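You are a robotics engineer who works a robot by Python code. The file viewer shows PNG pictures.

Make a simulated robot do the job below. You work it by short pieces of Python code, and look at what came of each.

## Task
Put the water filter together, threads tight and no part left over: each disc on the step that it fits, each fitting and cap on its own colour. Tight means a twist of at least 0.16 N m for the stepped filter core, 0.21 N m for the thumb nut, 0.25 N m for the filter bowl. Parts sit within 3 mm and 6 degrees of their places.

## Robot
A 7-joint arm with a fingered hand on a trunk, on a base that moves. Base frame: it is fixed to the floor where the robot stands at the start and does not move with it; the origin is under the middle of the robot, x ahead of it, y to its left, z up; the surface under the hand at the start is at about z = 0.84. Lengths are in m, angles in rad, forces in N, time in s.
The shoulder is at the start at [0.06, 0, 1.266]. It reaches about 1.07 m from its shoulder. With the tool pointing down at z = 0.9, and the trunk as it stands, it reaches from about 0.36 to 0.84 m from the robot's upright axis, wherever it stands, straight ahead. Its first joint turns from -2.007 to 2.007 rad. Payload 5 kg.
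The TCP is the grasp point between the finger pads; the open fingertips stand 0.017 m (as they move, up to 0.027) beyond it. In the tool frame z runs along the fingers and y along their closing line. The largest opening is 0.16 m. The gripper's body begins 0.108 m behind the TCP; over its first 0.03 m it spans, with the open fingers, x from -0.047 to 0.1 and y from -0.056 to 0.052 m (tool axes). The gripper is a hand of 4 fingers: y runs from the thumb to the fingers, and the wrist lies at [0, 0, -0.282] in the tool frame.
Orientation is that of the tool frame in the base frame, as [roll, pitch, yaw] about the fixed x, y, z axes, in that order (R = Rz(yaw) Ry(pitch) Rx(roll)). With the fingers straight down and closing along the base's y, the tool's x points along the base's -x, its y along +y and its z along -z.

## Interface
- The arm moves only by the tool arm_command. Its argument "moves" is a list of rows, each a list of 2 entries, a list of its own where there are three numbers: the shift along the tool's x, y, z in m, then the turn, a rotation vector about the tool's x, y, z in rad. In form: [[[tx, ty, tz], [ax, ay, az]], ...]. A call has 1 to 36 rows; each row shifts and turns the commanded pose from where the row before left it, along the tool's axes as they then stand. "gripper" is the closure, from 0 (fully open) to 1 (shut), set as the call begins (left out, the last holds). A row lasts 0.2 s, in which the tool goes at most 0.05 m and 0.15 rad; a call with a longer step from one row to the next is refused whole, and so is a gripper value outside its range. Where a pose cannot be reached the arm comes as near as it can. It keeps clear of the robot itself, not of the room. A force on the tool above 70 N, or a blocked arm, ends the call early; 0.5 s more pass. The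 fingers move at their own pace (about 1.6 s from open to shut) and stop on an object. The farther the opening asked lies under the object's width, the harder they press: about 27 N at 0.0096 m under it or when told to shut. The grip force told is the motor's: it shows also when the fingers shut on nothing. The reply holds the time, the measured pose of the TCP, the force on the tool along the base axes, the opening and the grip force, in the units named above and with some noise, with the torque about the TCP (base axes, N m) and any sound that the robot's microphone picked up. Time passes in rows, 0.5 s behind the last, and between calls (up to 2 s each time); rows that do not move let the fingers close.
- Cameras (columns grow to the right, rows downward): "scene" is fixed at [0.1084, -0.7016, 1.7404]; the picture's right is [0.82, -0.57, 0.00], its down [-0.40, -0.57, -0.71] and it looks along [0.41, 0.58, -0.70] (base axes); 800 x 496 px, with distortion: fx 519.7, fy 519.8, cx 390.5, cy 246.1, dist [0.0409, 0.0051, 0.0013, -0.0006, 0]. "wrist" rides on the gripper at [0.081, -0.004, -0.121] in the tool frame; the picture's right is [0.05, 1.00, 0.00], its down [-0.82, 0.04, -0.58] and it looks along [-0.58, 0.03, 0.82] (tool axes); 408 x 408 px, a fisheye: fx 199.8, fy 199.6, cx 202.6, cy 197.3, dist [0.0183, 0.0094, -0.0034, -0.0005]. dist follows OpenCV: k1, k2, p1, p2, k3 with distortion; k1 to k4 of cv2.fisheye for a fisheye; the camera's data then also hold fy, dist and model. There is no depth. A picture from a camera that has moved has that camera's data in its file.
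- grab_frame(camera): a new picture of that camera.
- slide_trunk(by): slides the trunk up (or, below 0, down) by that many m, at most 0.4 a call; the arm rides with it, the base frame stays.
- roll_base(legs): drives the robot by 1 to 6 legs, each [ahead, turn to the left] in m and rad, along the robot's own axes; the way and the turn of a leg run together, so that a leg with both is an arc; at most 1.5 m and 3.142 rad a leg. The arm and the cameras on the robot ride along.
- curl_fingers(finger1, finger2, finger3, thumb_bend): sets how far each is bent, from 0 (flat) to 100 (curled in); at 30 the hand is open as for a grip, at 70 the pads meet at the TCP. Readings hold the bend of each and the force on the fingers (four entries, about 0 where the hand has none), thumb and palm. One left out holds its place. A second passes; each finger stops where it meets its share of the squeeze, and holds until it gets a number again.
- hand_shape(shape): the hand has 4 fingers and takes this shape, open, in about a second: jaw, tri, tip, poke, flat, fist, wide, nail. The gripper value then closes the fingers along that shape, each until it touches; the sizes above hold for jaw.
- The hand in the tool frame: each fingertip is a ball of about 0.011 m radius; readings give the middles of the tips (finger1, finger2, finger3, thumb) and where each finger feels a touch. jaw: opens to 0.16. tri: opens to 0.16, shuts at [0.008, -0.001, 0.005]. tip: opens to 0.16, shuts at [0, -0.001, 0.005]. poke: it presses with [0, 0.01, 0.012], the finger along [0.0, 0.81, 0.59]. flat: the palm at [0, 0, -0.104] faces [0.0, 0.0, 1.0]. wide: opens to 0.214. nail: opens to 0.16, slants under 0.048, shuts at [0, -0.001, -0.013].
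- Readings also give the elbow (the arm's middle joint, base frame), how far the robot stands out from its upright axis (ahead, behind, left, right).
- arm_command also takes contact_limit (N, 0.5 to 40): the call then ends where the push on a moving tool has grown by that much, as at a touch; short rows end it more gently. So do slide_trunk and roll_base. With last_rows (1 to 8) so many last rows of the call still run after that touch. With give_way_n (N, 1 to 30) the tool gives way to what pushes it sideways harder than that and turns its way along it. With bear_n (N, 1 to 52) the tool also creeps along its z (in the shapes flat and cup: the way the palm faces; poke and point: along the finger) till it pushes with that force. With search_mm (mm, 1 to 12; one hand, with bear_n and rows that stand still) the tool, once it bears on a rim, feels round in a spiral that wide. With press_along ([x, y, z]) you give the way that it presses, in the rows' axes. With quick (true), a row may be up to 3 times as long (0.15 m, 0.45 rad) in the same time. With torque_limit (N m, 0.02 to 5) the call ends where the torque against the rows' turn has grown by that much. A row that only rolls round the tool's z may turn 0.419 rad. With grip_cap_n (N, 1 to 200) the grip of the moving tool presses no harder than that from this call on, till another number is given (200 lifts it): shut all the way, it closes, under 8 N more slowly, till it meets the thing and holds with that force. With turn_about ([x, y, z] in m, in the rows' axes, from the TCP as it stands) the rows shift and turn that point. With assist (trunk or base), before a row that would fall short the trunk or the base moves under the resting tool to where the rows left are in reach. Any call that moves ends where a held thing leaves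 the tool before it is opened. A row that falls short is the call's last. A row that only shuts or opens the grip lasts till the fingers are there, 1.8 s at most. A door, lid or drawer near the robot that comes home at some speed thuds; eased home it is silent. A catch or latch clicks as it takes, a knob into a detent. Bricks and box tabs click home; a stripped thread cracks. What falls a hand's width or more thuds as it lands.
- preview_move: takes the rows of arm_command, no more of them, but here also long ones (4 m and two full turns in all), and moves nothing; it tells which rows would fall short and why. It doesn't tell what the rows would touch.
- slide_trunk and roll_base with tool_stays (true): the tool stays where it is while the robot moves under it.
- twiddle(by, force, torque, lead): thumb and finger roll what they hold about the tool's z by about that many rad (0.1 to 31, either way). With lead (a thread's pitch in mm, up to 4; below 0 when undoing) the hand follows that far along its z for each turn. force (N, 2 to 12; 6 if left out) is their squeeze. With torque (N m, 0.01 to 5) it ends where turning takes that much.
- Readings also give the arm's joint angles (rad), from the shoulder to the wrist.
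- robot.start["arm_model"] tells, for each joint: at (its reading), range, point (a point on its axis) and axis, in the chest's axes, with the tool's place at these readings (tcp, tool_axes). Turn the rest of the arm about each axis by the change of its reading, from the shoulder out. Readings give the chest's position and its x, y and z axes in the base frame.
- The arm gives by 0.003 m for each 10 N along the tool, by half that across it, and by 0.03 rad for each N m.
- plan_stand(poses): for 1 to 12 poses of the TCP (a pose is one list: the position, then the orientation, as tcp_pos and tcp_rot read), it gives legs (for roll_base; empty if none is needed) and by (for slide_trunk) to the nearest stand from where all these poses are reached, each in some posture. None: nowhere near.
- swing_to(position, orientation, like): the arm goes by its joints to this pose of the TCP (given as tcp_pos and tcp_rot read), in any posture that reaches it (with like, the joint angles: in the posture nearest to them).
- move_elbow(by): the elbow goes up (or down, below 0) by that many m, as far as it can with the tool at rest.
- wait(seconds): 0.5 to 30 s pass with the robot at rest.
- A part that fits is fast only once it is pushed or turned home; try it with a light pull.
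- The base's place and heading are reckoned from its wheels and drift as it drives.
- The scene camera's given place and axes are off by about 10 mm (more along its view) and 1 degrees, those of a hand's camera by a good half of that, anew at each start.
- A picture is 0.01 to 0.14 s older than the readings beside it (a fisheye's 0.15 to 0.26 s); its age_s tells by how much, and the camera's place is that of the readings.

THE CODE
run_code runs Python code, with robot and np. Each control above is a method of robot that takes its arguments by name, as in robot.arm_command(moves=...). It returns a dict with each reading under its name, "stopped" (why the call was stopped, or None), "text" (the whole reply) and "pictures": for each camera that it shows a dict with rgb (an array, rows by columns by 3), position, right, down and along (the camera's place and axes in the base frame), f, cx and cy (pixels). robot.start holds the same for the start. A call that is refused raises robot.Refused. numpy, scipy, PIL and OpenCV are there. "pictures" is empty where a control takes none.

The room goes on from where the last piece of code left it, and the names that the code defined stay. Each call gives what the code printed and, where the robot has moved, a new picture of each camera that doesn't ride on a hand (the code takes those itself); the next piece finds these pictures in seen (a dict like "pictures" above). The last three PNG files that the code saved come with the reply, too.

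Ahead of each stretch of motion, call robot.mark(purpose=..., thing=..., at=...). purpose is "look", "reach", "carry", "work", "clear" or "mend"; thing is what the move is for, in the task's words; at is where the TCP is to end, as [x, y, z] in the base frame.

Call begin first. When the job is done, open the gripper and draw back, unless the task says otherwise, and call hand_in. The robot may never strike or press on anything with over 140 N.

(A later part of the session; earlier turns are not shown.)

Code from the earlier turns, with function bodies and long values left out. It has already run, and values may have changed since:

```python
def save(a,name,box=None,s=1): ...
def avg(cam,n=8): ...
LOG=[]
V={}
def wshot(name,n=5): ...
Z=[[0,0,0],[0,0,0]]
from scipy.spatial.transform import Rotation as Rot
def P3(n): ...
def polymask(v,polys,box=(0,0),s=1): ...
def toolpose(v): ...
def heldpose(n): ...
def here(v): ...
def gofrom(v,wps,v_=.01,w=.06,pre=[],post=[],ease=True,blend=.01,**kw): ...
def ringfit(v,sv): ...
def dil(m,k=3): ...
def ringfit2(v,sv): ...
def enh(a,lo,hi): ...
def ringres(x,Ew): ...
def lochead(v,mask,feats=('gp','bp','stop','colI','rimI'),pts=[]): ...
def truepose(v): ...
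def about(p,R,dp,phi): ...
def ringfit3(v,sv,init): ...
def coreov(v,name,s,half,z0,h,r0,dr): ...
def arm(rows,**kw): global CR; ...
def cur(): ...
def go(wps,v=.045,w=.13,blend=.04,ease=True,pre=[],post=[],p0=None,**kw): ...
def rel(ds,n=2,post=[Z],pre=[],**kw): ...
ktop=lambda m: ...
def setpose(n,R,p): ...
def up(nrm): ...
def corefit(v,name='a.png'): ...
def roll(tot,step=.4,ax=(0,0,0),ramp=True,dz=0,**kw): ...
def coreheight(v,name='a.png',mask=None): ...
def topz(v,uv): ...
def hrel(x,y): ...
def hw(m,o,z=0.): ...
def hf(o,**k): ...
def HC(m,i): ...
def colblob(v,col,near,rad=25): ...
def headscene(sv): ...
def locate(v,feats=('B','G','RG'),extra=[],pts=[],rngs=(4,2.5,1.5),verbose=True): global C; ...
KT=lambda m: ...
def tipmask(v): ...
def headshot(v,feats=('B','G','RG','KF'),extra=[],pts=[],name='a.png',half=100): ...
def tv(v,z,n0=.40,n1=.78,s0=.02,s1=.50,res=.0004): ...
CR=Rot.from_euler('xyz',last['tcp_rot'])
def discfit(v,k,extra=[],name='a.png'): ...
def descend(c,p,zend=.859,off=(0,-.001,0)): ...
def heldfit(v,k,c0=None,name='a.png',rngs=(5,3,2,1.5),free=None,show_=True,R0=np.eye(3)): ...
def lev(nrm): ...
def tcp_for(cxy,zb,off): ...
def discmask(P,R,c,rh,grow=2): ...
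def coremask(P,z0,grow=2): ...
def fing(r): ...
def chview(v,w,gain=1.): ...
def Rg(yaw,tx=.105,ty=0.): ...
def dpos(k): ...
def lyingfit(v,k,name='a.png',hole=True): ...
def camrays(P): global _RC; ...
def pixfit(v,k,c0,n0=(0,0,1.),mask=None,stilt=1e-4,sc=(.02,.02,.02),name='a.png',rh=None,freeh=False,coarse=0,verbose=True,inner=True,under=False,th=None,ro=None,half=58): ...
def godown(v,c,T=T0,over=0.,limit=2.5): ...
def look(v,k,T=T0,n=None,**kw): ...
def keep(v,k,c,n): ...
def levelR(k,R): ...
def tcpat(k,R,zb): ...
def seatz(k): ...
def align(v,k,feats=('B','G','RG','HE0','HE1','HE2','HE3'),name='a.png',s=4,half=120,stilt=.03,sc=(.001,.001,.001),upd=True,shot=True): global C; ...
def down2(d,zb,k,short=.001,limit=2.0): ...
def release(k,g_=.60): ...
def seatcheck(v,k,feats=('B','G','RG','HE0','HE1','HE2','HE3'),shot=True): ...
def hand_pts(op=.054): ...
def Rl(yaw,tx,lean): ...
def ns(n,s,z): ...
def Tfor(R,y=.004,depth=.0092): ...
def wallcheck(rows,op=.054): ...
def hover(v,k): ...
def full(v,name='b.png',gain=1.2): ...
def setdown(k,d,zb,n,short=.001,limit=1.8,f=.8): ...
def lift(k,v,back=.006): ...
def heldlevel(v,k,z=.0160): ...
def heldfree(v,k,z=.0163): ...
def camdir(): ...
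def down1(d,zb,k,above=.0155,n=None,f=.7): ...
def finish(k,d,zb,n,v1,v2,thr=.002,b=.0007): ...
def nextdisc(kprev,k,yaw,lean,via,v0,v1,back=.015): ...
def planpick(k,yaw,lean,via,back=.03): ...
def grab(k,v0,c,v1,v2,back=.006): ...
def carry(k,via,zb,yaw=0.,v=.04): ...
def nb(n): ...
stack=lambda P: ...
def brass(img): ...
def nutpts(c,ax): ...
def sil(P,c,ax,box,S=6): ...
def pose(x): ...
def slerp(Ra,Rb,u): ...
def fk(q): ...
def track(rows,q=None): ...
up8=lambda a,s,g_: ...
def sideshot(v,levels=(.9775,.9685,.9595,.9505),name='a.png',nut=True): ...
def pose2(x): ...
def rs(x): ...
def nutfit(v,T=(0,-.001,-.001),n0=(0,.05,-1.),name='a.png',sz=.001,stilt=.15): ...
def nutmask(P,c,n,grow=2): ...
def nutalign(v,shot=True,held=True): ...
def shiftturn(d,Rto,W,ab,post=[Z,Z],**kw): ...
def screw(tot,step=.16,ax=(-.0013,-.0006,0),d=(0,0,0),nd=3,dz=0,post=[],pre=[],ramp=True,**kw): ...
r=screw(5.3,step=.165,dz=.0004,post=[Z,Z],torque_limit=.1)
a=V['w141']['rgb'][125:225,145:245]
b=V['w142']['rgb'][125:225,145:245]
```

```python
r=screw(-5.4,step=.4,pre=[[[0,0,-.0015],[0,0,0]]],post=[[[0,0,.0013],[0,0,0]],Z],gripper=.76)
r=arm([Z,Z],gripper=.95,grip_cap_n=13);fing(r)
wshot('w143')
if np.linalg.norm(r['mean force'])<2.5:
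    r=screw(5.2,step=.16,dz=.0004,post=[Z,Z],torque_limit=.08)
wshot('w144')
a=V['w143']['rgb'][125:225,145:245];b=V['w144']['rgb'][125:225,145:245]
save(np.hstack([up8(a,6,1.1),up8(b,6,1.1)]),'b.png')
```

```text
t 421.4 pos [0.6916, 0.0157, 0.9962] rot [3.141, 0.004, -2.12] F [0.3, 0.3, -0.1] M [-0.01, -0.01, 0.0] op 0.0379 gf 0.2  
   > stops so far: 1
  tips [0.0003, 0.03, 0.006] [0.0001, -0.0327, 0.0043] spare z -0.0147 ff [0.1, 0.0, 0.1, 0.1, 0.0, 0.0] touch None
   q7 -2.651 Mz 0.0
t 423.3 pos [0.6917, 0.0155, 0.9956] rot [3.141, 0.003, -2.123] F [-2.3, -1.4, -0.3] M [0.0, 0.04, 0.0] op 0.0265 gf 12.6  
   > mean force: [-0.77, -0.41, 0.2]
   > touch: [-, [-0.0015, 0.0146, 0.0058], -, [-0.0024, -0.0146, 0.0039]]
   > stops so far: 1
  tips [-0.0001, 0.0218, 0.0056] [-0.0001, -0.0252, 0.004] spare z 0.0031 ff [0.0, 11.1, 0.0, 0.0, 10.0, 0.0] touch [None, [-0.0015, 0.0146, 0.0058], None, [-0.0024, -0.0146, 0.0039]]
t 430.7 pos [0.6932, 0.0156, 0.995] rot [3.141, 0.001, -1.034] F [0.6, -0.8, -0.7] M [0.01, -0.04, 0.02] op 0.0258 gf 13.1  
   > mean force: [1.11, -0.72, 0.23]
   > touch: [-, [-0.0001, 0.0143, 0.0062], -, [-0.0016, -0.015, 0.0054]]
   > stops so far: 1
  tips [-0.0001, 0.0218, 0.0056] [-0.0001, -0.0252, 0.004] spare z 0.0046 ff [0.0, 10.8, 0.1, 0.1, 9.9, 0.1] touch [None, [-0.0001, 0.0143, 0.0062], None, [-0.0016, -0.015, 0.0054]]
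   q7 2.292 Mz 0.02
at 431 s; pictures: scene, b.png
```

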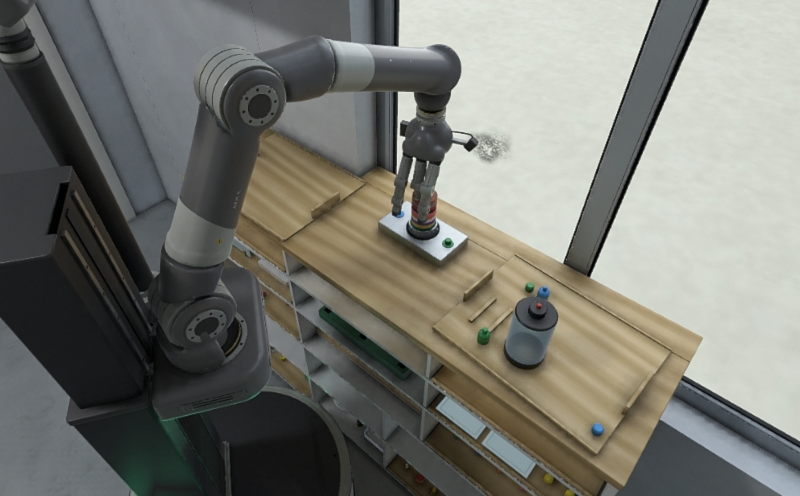

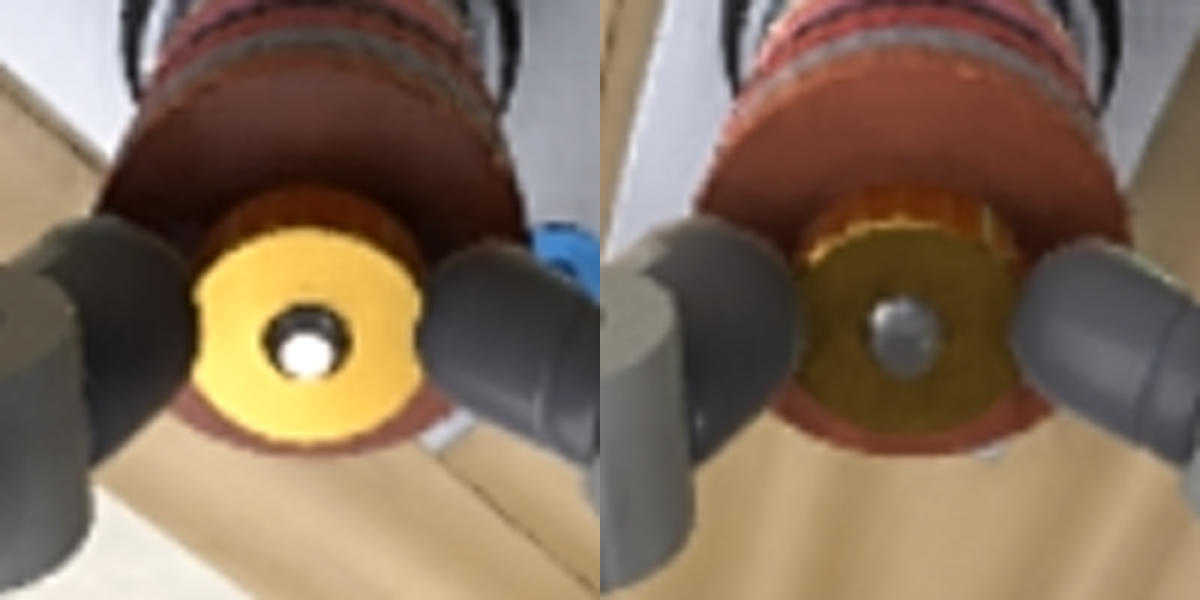

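```python
r=screw(-5.3,step=.4,pre=[[[0,0,-.0015],[0,0,0]]],post=[[[0,0,.0016],[0,0,0]],Z],gripper=.76)
r=arm([Z,Z],gripper=1.,grip_cap_n=16);fing(r)
wshot('w145')
if np.linalg.norm(r['mean force'][:2])<2.5:
    r=screw(4.3,step=.135,dz=.0003,post=[Z,Z],torque_limit=.07)
wshot('w146')
a=V['w145']['rgb'][125:225,145:245];b=V['w146']['rgb'][125:225,145:245]
save(np.hstack([up8(a,6,1.1),up8(b,6,1.1)]),'b.png')
```

```text
t 434.8 pos [0.6929, 0.0155, 0.9976] rot [3.139, 0.002, -2.018] F [-0.9, 0.4, 0.5] M [-0.02, 0.03, -0.01] op 0.0376 gf 0.1  
   > stops so far: 1
  tips [0.0001, 0.0289, 0.007] [0.0007, -0.0313, 0.0043] spare z -0.015 ff [0.0, 0.0, 0.0, 0.1, 0.0, 0.0] touch None
   q7 -2.752 Mz -0.01
t 436.3 pos [0.6903, 0.0165, 0.9971] rot [3.139, 0.002, -2.02] F [-2.3, 0.9, 0.4] M [-0.01, 0.0, -0.04] op 0.0249 gf 15.4  
   > mean force: [-0.82, -0.12, 0.1]
   > touch: [-, [-0.0007, 0.0144, 0.0072], -, [-0.0021, -0.0155, 0.0072]]
   > stops so far: 1
  tips [0.0004, 0.0222, 0.0064] [-0.0001, -0.0248, 0.0033] spare z -0.0021 ff [0.0, 14.3, 0.1, 0.0, 11.9, 0.1] touch [None, [-0.0007, 0.0144, 0.0072], None, [-0.0021, -0.0155, 0.0072]]
t 443.4 pos [0.6939, 0.0156, 0.9969] rot [-3.14, -0.002, -0.04] F [-0.6, 0.1, 3.2] M [0.08, 0.02, 0.0] op 0.0236 gf 15.8  
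   > mean force: [0.29, -0.12, 3.34]
   > touch: [-, [0.0014, 0.0129, 0.0084], -, [-0.0007, -0.0163, 0.0083]]
   > stops so far: 1
  tips [0.0002, 0.0216, 0.006] [0.0006, -0.0244, 0.0029] spare z 0.0038 ff [0.0, 13.3, 0.0, 0.1, 14.3, 0.0] touch [None, [0.0014, 0.0129, 0.0084], None, [-0.0007, -0.0163, 0.0083]]
   q7 1.333 Mz 0.0
at 443 s; pictures: scene, b.png
```

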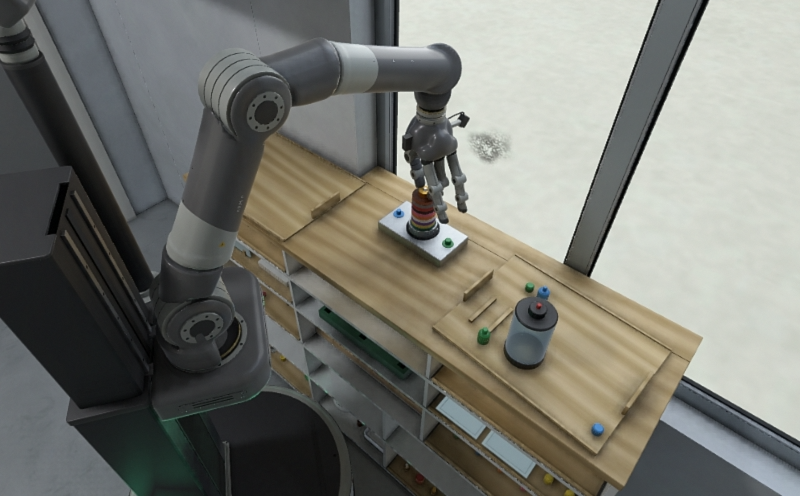

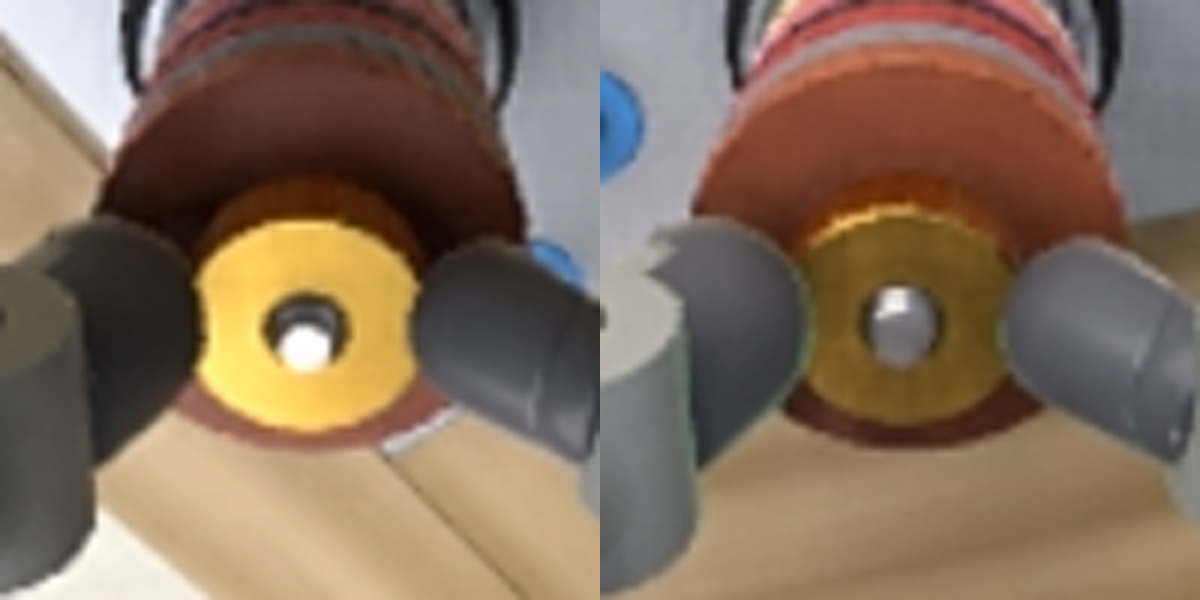

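```python
r=screw(-3.0,step=.4,pre=[Z],post=[[[0,0,.001],[0,0,0]],[[0,0,.0007],[0,0,0]],Z,Z],gripper=.79)
wshot('w147')
print([LOG[-1]['tcp_pos']]+[robot.grab_frame(camera='wrist').get('tcp_pos') for i in range(3)])
nutfit('w147',T=(-.0014,-.001,.007),n0=(0,0,-1.),sz=.003,stilt=.01)
```

```text
t 447.0 pos [0.6919, 0.0175, 0.9949] rot [3.141, 0.001, 2.96] F [-0.8, -0.4, 0.1] M [0.02, 0.02, -0.07] op 0.0347 gf 0.0  
   > mean force: [0.58, -0.07, -0.26]
   > stops so far: 1
  tips [0.0009, 0.0269, 0.0056] [0.0001, -0.0294, 0.004] spare z -0.016 ff [0.0, 0.1, 0.1, 0.0, 0.1, 0.0] touch None
   q7 -1.51 Mz -0.07
[[0.6919, 0.0175, 0.9949], None, None, None]
nut: top in tool [-1.3 -0.3  7.5] normal in tool [ 0.011 -0.002 -1.   ] world n [-0.011 -0.002] z 0.9925 | sd [0.76 0.03 1.33] [0.006 0.005] bias 0.03 blur 0.61 hole 9.8 rms 5.8
at 447 s; pictures: scene, a.png
```

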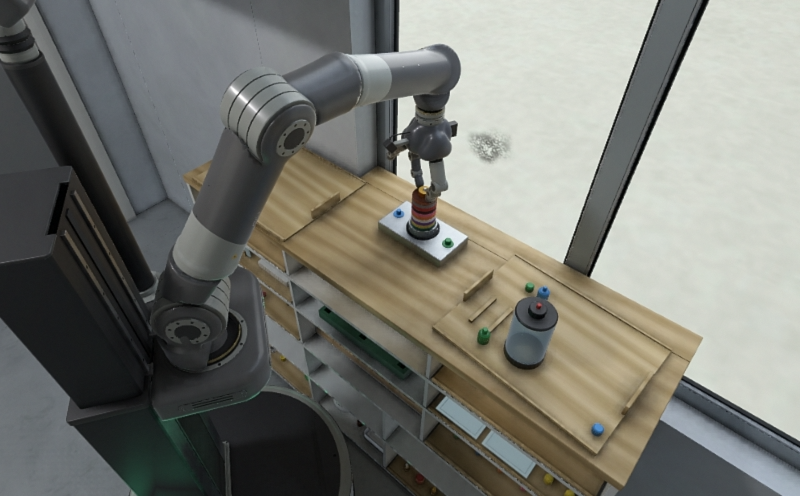

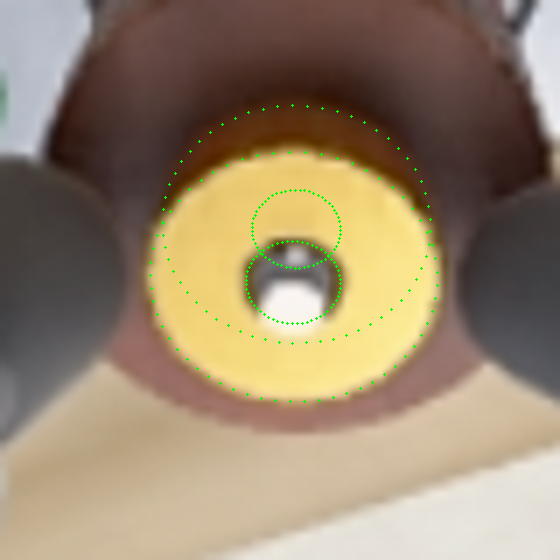

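```python
r=arm([[[0,.0004,.0007],[0,0,0]],Z,Z],gripper=1.,grip_cap_n=18);fing(r)
wshot('w148')
if np.linalg.norm(r['mean force'][:2])<2.5:
    r=screw(3.6,step=.11,post=[Z,Z],torque_limit=.08)
wshot('w149')
a=V['w148']['rgb'][125:225,145:245];b=V['w149']['rgb'][125:225,145:245]
save(np.hstack([up8(a,6,1.1),up8(b,6,1.1)]),'b.png')
```

```text
t 449.4 pos [0.6914, 0.018, 0.9946] rot [-3.14, 0.001, 2.96] F [-0.4, -0.9, 2.8] M [-0.08, 0.04, -0.01] op 0.0255 gf 17.9  
   > mean force: [0.52, -0.39, 0.48]
   > touch: [-, [0.0001, 0.0139, 0.0052], -, [0.0003, -0.016, 0.0072]]
   > stops so far: 1
  tips [0.0004, 0.0219, 0.006] [0.0006, -0.024, 0.004] spare z 0.0053 ff [0.0, 15.7, 0.0, 0.0, 17.8, 0.1] touch [None, [0.0001, 0.0139, 0.0052], None, [0.0003, -0.016, 0.0072]]
t 456.7 pos [0.6922, 0.0162, 0.9935] rot [3.141, 0.006, -0.641] F [-0.6, 0.3, 2.8] M [0.06, 0.0, 0.06] op 0.0232 gf 18.2  
   > mean force: [-0.14, 0.24, 3.01]
   > touch: [-, [-0.0003, 0.0141, 0.0056], -, [-0.0002, -0.0151, 0.0064]]
   > stops so far: 1
  tips [-0.0004, 0.0196, 0.0048] [-0.0005, -0.0218, 0.0033] spare z 0.0053 ff [0.0, 15.2, 0.1, 0.0, 15.3, 0.0] touch [None, [-0.0003, 0.0141, 0.0056], None, [-0.0002, -0.0151, 0.0064]]
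   q7 1.918 Mz 0.06
at 457 s; pictures: scene, b.png
```

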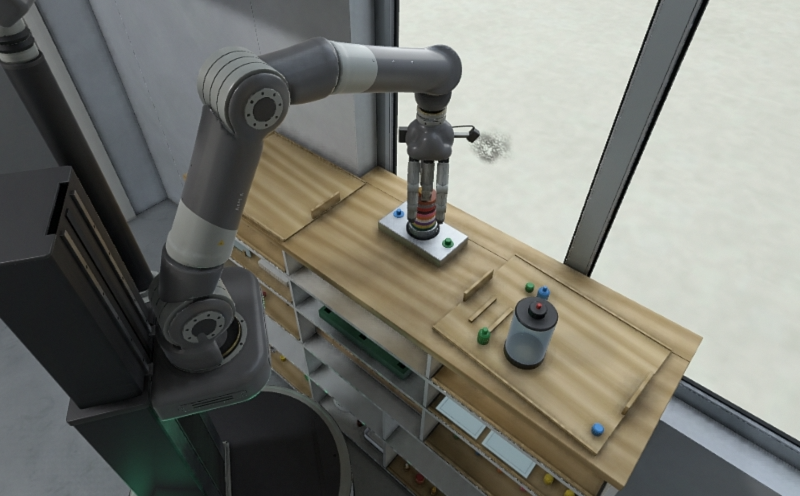

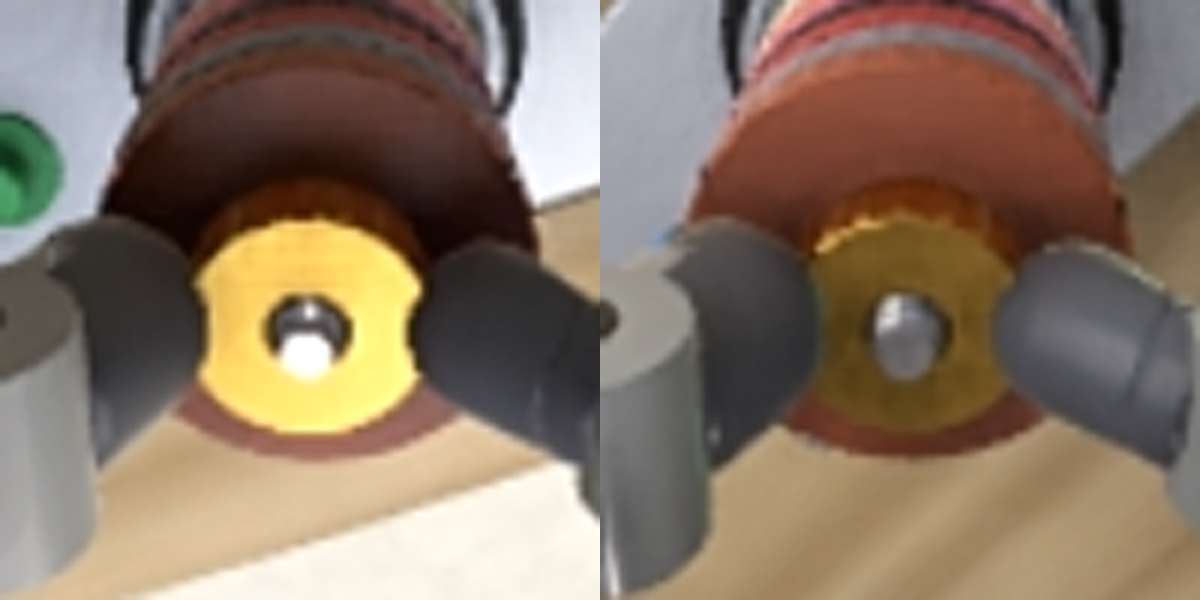

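```python
for L in LOG[-8:]: print(L['clock'],L['bend'],L['opening'],L['fingertips'][1],L['fingertips'][3])
r=screw(-2.6,step=.4,pre=[[[0,0,-.0004],[0,0,0]]],post=[Z,Z],gripper=.79)
wshot('w150')
nutfit('w150',T=(-.0014,-.001,.007),n0=(0,0,-1.),sz=.003,stilt=.01)
a=V['w147']['rgb'][125:225,145:245];b=V['w150']['rgb'][125:225,145:245]
save(np.hstack([up8(a,6,1.1),up8(b,6,1.1)]),'b.png')
```

```text
423.3 [26.0, 64.0, 24.0, 63.0] 0.0265 [-0.0001, 0.0218, 0.0056] [-0.0001, -0.0252, 0.004]
430.7 [27.0, 64.0, 27.0, 63.0] 0.0258 [-0.0001, 0.0218, 0.0056] [-0.0001, -0.0252, 0.004]
434.8 [2.0, 61.0, 2.0, 60.0] 0.0376 [0.0001, 0.0289, 0.007] [0.0007, -0.0313, 0.0043]
436.3 [16.0, 64.0, 15.0, 63.0] 0.0249 [0.0004, 0.0222, 0.0064] [-0.0001, -0.0248, 0.0033]
443.4 [27.0, 65.0, 15.0, 63.0] 0.0236 [0.0002, 0.0216, 0.006] [0.0006, -0.0244, 0.0029]
447.0 [2.0, 62.0, 1.0, 61.0] 0.0347 [0.0009, 0.0269, 0.0056] [0.0001, -0.0294, 0.004]
449.4 [27.0, 65.0, 26.0, 63.0] 0.0255 [0.0004, 0.0219, 0.006] [0.0006, -0.024, 0.004]
456.7 [27.0, 66.0, 28.0, 64.0] 0.0232 [-0.0004, 0.0196, 0.0048] [-0.0005, -0.0218, 0.0033]
t 459.7 pos [0.6927, 0.0198, 0.9934] rot [-3.141, -0.002, 1.962] F [-0.3, -0.1, 1.1] M [0.0, -0.03, 0.01] op 0.0338 gf 0.1  
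   > mean force: [-0.05, -0.47, 1.52]
   > touch: [-, [-0.0011, 0.0237, 0.0185], -, -]
   > stops so far: 1
  tips [0.0005, 0.0248, 0.0058] [-0.0001, -0.0282, 0.0026] spare z -0.0016 ff [0.1, 1.6, 0.1, 0.0, 0.0, 0.1] touch [None, [-0.0011, 0.0237, 0.0185], None, None]
   q7 -0.562 Mz 0.01
nut: top in tool [-1.5 -1.4  6.8] normal in tool [ 0.007  0.004 -1.   ] world n [-0.007  0.004] z 0.9932 | sd [0.81 0.08 1.4 ] [0.008 0.007] bias 0.05 blur 0.66 hole 9.8 rms 6.3
at 460 s; pictures: scene, a.png, b.png
```

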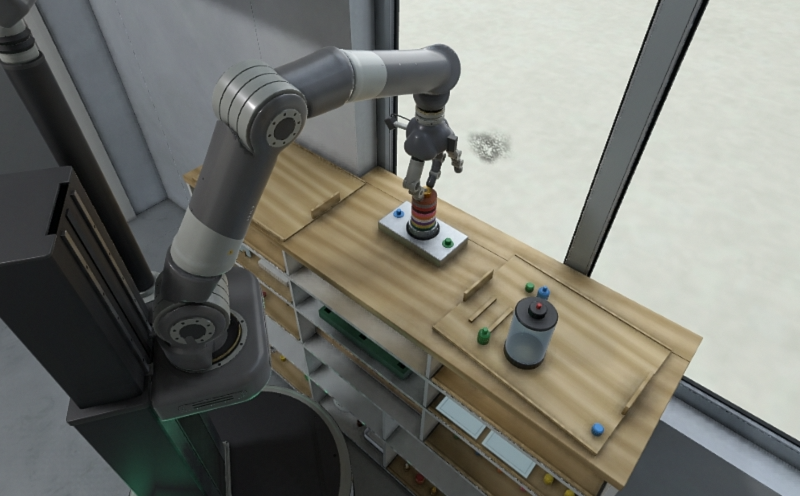

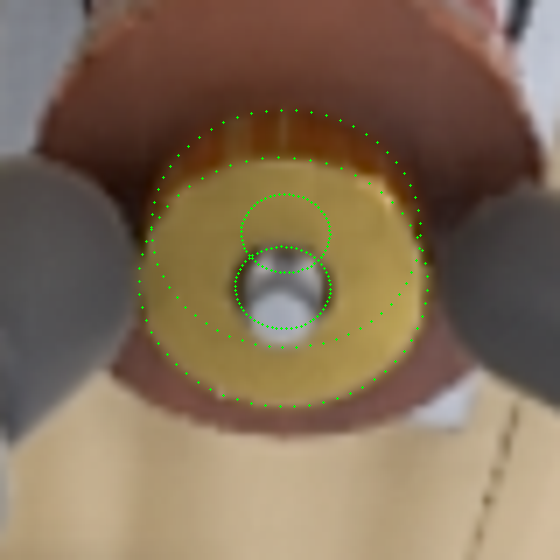

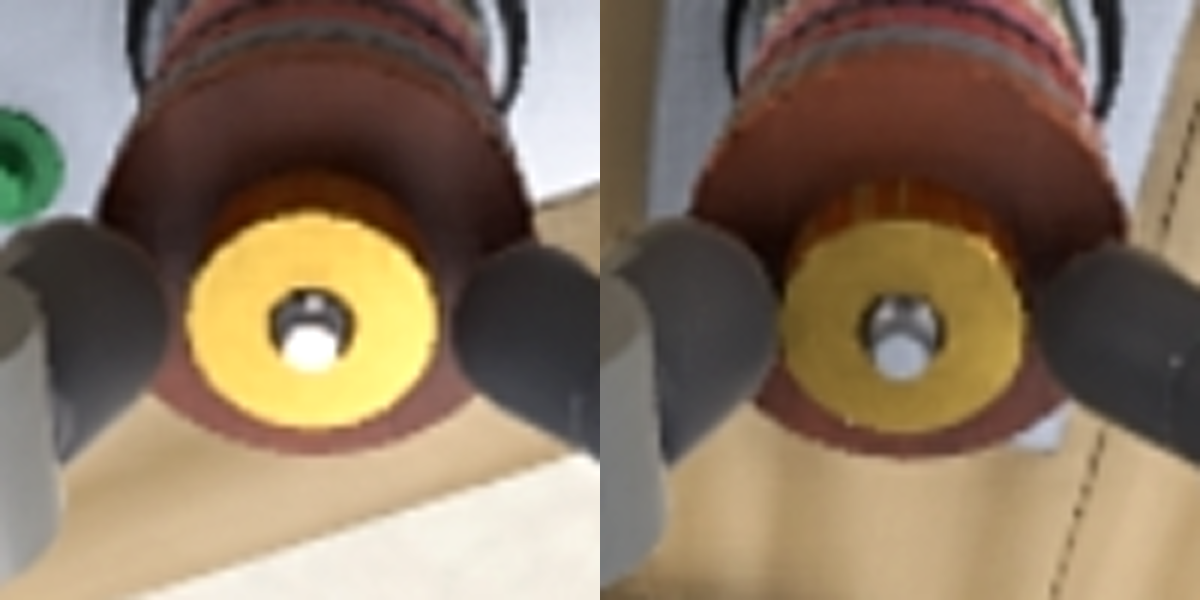

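```python
r=arm([[[0,0,-.0007],[0,0,0]],Z,Z],gripper=1.,grip_cap_n=14);fing(r)
if np.linalg.norm(r['mean force'][:2])<2.5:
    r=screw(2.6,step=.1,post=[Z,Z],torque_limit=.08)
wshot('w151')
a=V['w150']['rgb'][125:225,145:245];b=V['w151']['rgb'][125:225,145:245]
save(np.hstack([up8(a,6,1.1),up8(b,6,1.1)]),'b.png')
```

```text
t 461.4 pos [0.6923, 0.0197, 0.9938] rot [-3.138, -0.002, 1.959] F [-1.2, -0.5, 0.6] M [-0.02, 0.07, 0.04] op 0.0251 gf 14.1  
   > mean force: [0.14, 0.03, -0.24]
   > touch: [-, [-0.0002, 0.0143, 0.0069], -, [0.0007, -0.0208, 0.0096]]
   > stops so far: 1
  tips [-0.0001, 0.021, 0.0051] [0.0002, -0.0246, 0.0038] spare z 0.0023 ff [0.0, 12.2, 0.0, 0.0, 12.6, 0.0] touch [None, [-0.0002, 0.0143, 0.0069], None, [0.0007, -0.0208, 0.0096]]
t 465.8 pos [0.695, 0.0166, 0.9938] rot [-3.136, -0.002, 0.209] F [0.8, -0.2, 0.8] M [-0.03, -0.02, 0.07] op 0.0241 gf 14.1 STOP: stopped in row 19: the torque grew by the amount asked; the commanded pose is now the measured one
   > touch: [-, [-0.0001, 0.0142, 0.0074], -, [0.0007, -0.0152, 0.0074]]
   > stops so far: 1
   > stopped in row 19: the torque grew by the amount asked; the commanded pose is now the measured one
  tips [0.0007, 0.0216, 0.0061] [0.0002, -0.0246, 0.0038] spare z 0.0027 ff [0.0, 13.6, 0.1, 0.1, 11.8, 0.0] touch [None, [-0.0001, 0.0142, 0.0074], None, [0.0007, -0.0152, 0.0074]]
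   q7 1.094 Mz 0.07
at 466 s; pictures: scene, b.png
```

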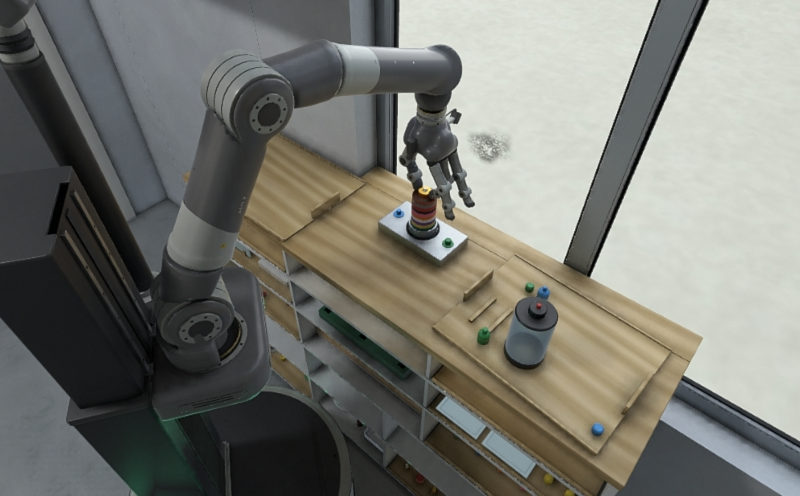

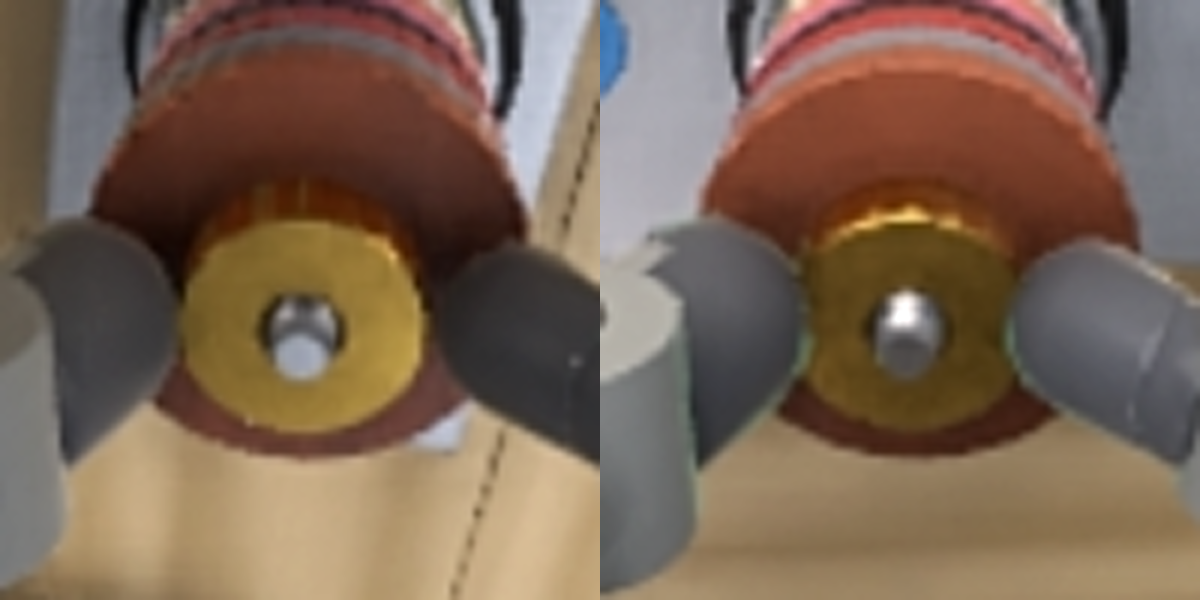

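```python
r=screw(.6,step=.03,ramp=False,pre=[Z,Z],post=[Z,Z],torque_limit=.16,grip_cap_n=19)
ms=[robot.wait(seconds=.5)['moment'][2] for i in range(2)];print(ms)
wshot('w152')
Ps=avg('scene',6); V['s48']=Ps
a=V['w151']['rgb'][125:225,145:245];b=V['w152']['rgb'][125:225,145:245]
save(np.hstack([up8(a,6,1.1),up8(b,6,1.1)]),'b.png')
a=V['s47']['rgb'][180:280,370:480];b=V['s48']['rgb'][180:280,370:480]
save(np.hstack([up8(a,5,1.1),up8(b,5,1.1)]),'a.png')
```

```text
t 474.3 pos [0.6946, 0.0133, 0.9999] rot [-3.14, 0.003, -0.388] F [0.9, -4.6, 11.3] M [0.0, -0.03, 0.22] op 0.02 gf 19.0  
   > mean force: [0.98, -5.25, 11.22]
   > touch: [-, [-0.0018, 0.0122, 0.0142], -, [-0.0019, -0.0173, 0.0147]]
   > stops so far: 1
  tips [0.0003, 0.0152, 0.0044] [-0.0004, -0.016, 0.0006] spare z -0.0009 ff [0.0, 18.4, 0.0, 0.0, 16.1, 0.1] touch [None, [-0.0018, 0.0122, 0.0142], None, [-0.0019, -0.0173, 0.0147]]
   q7 1.655 Mz 0.22
[0.24, 0.25]
at 475 s; pictures: scene, b.png, a.png
```

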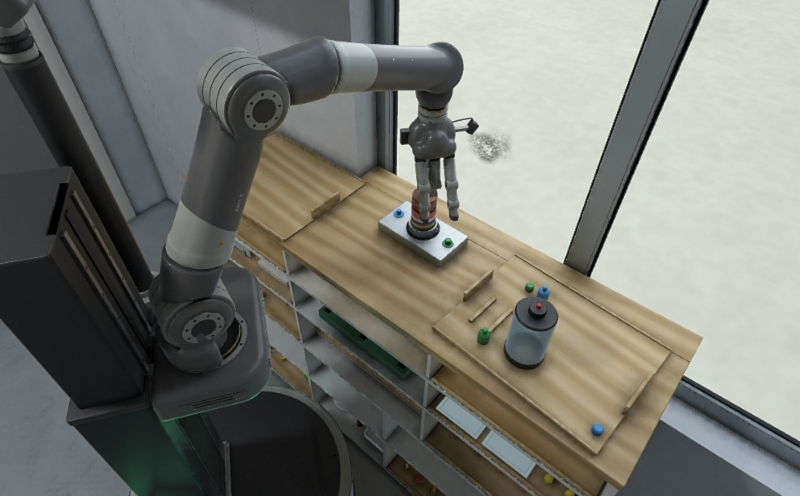

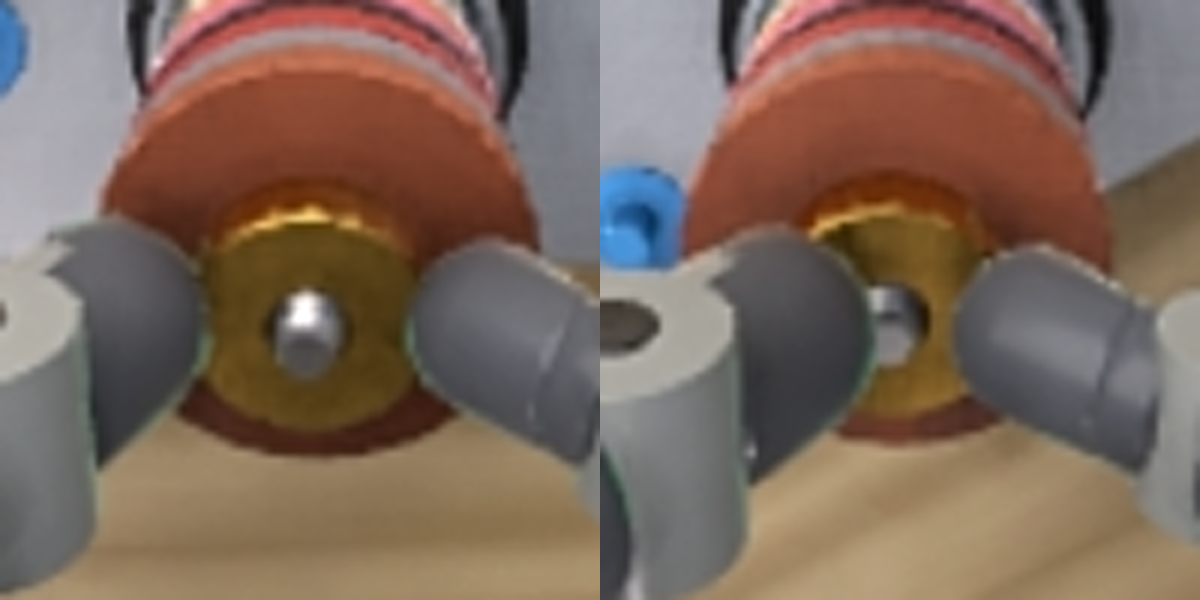

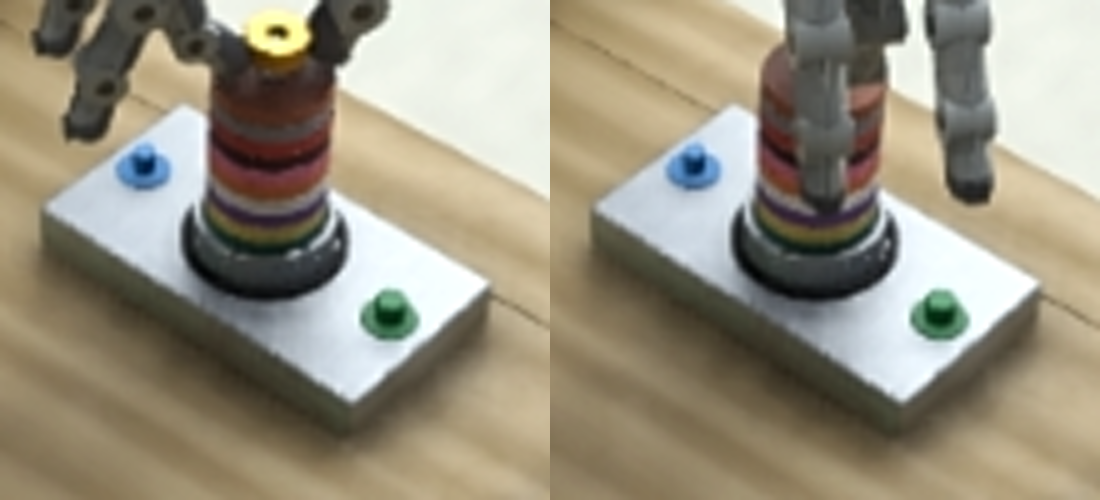

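```python
r=screw(.15,step=.025,ramp=False,d=(.0002,-.0012,0),ax=(-.0016,-.0022,0),post=[Z,Z],torque_limit=.07)
ms=[robot.wait(seconds=.5)['moment'][2] for i in range(2)];print(ms)
wshot('w153')
a=V['w152']['rgb'][125:225,145:245];b=V['w153']['rgb'][125:225,145:245]
save(np.hstack([up8(a,6,1.1),up8(b,6,1.1)]),'b.png')
```

```text
t 477.0 pos [0.6929, 0.0125, 1.0006] rot [-3.134, 0.001, -0.542] F [1.6, -4.0, 13.0] M [0.0, -0.06, 0.17] op 0.0199 gf 18.9  
   > mean force: [1.61, -3.73, 13.35]
   > touch: [-, [0.0007, 0.0113, 0.014], -, [-0.0024, -0.0182, 0.0143]]
   > stops so far: 1
  tips [0.0011, 0.0137, 0.0031] [0.0002, -0.0162, 0.0012] spare z -0.0009 ff [0.1, 17.8, 0.1, 0.0, 15.3, 0.0] touch [None, [0.0007, 0.0113, 0.014], None, [-0.0024, -0.0182, 0.0143]]
   q7 1.798 Mz 0.17
[0.17, 0.17]
at 478 s; pictures: scene, b.png
```

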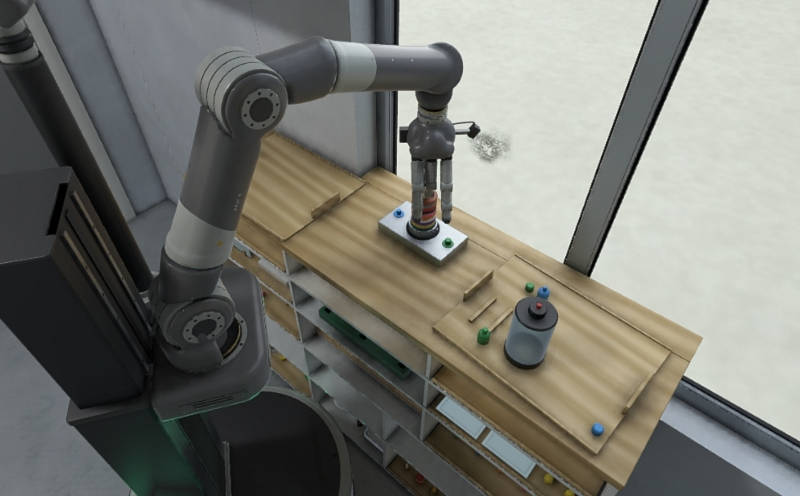

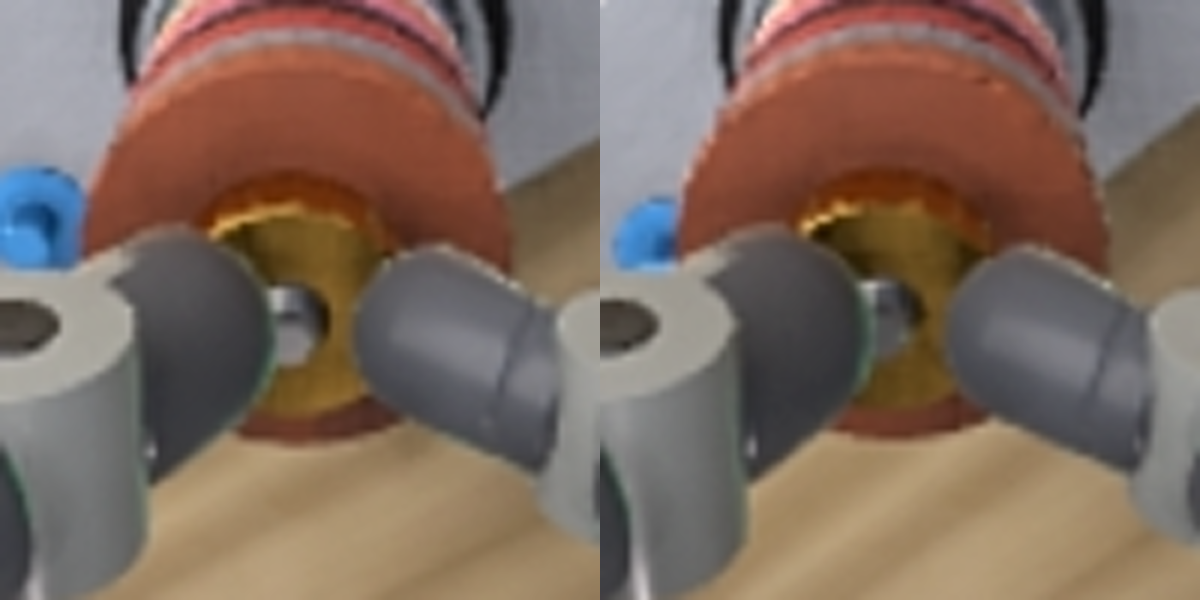

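```python
r=rel([[0,.0008,.001]],n=2,post=[Z,Z],gripper=.79);fing(r)
wshot('w154')
nutfit('w154',T=(-.0014,-.001,.007),n0=(0,0,-1.),sz=.003,stilt=.01)
```

```text
t 480.5 pos [0.6938, 0.016, 0.9956] rot [-3.134, 0.001, -0.542] F [-0.1, 0.4, -0.6] M [-0.01, 0.01, 0.0] op 0.0352 gf 0.1  
   > mean force: [0.28, -0.27, -0.19]
   > stops so far: 1
  tips [-0.0003, 0.0283, 0.0064] [0.0003, -0.03, 0.0038] spare z -0.0155 ff [0.1, 0.0, 0.0, 0.0, 0.1, 0.0] touch None
nut: top in tool [-1.4 -1.3  6.7] normal in tool [ 0.009 -0.01  -1.   ] world n [-0.009 -0.01 ] z 0.9933 | sd [0.81 0.09 1.42] [0.008 0.009] bias 0.08 blur 0.72 hole 9.8 rms 8.4
at 481 s; pictures: scene, a.png
```

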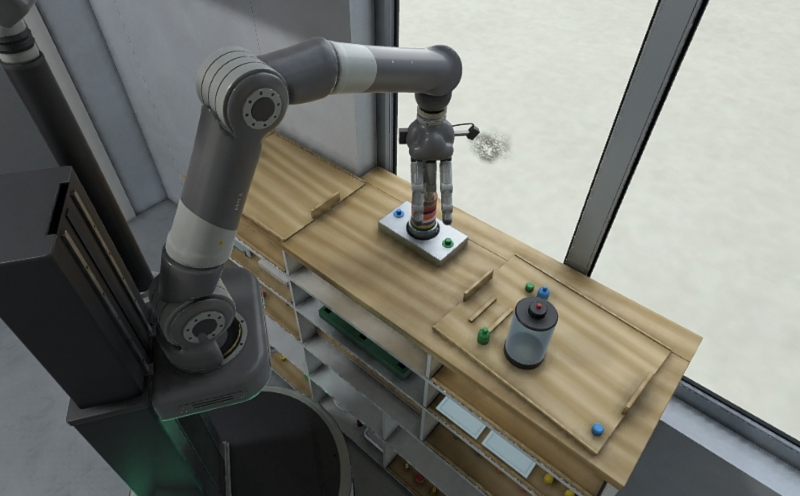

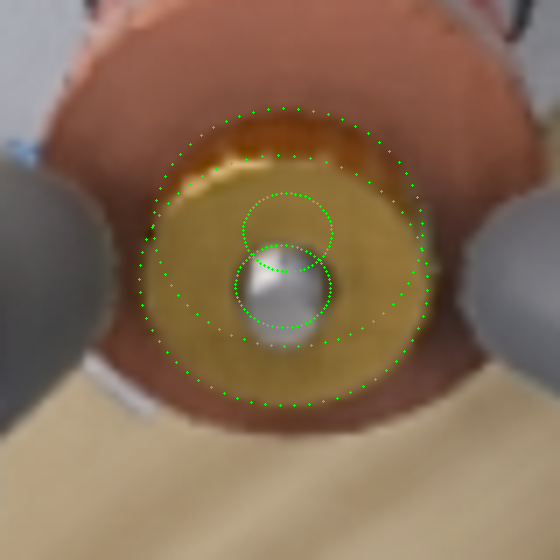

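```python
r=arm([Z]*7,gripper=.82,grip_cap_n=20,bear_n=11);fing(r)
r=arm([Z]*4,gripper=1.,grip_cap_n=20,bear_n=12);fing(r)
wshot('w155')
a=V['w154']['rgb'][125:225,145:245];b=V['w155']['rgb'][125:225,145:245]
save(np.hstack([up8(a,6,1.1),up8(b,6,1.1)]),'b.png')
```

```text
t 482.6 pos [0.6947, 0.0148, 0.9939] rot [-3.13, -0.001, -0.541] F [-1.9, -1.2, 10.7] M [0.06, -0.01, 0.0] op 0.0311 gf 5.5  
   > mean force: [-0.44, -0.21, 9.22]
   > touch: [-, [-0.0013, 0.0189, 0.0146], -, [-0.0019, -0.0239, 0.0136]]
   > stops so far: 1
  tips [0.0004, 0.024, 0.0053] [0.0, -0.0247, 0.0032] spare z -0.0075 ff [0.1, 5.5, 0.0, 0.1, 7.1, 0.1] touch [None, [-0.0013, 0.0189, 0.0146], None, [-0.0019, -0.0239, 0.0136]]
t 483.7 pos [0.6948, 0.0147, 0.9934] rot [-3.129, 0.001, -0.541] F [-0.7, -0.9, 12.5] M [0.14, -0.05, 0.0] op 0.0294 gf 20.0  
   > mean force: [-0.95, -0.28, 11.15]
   > touch: [-, [0.0001, 0.0148, 0.0062], -, [-0.0007, -0.0181, 0.0068]]
   > stops so far: 1
  tips [0.0003, 0.0224, 0.0061] [0.0004, -0.0239, 0.0034] spare z 0.0025 ff [0.1, 19.6, 0.0, 0.0, 20.9, 0.0] touch [None, [0.0001, 0.0148, 0.0062], None, [-0.0007, -0.0181, 0.0068]]
at 484 s; pictures: scene, b.png
```

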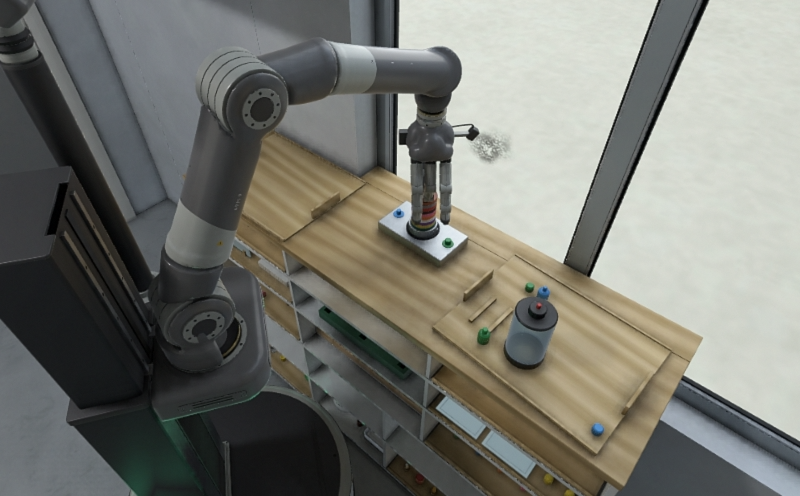

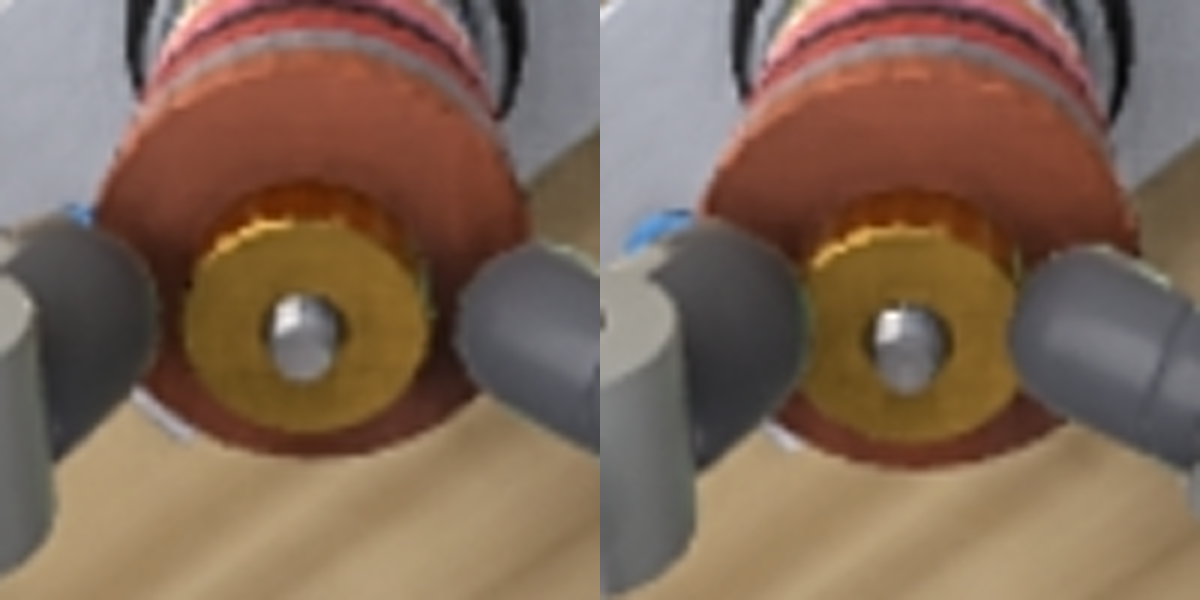

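```python
r=screw(.45,step=.025,ramp=False,ax=(-.0012,-.0005,0),post=[Z,Z],torque_limit=.29,bear_n=12)
ms=[robot.wait(seconds=.5)['moment'][2] for i in range(2)];print(ms)
wshot('w156')
a=V['w155']['rgb'][125:225,145:245];b=V['w156']['rgb'][125:225,145:245]
save(np.hstack([up8(a,6,1.1),up8(b,6,1.1)]),'b.png')
Ps=avg('scene',6); V['s49']=Ps
a=V['s48']['rgb'][180:280,370:480];b=V['s49']['rgb'][180:280,370:480]
save(np.hstack([up8(a,5,1.1),up8(b,5,1.1)]),'a.png')
```

```text
t 486.7 pos [0.6946, 0.0149, 0.9941] rot [-3.13, 0.002, -0.664] F [-2.7, 1.0, 2.1] M [0.03, -0.02, 0.13] op 0.0287 gf 20.0 STOP: stopped in row 7: the torque grew by the amount asked; the commanded pose is now the measured one
   > touch: [-, [0.0002, 0.0141, 0.0048], -, [0.0007, -0.0151, 0.0063]]
   > stops so far: 1
   > stopped in row 7: the torque grew by the amount asked; the commanded pose is now the measured one
  tips [0.0003, 0.0224, 0.0061] [0.0004, -0.0239, 0.0034] spare z 0.0028 ff [0.0, 17.3, 0.0, 0.0, 16.0, 0.0] touch [None, [0.0002, 0.0141, 0.0048], None, [0.0007, -0.0151, 0.0063]]
   q7 1.93 Mz 0.13
[0.15, 0.17]
at 488 s; pictures: scene, b.png, a.png
```

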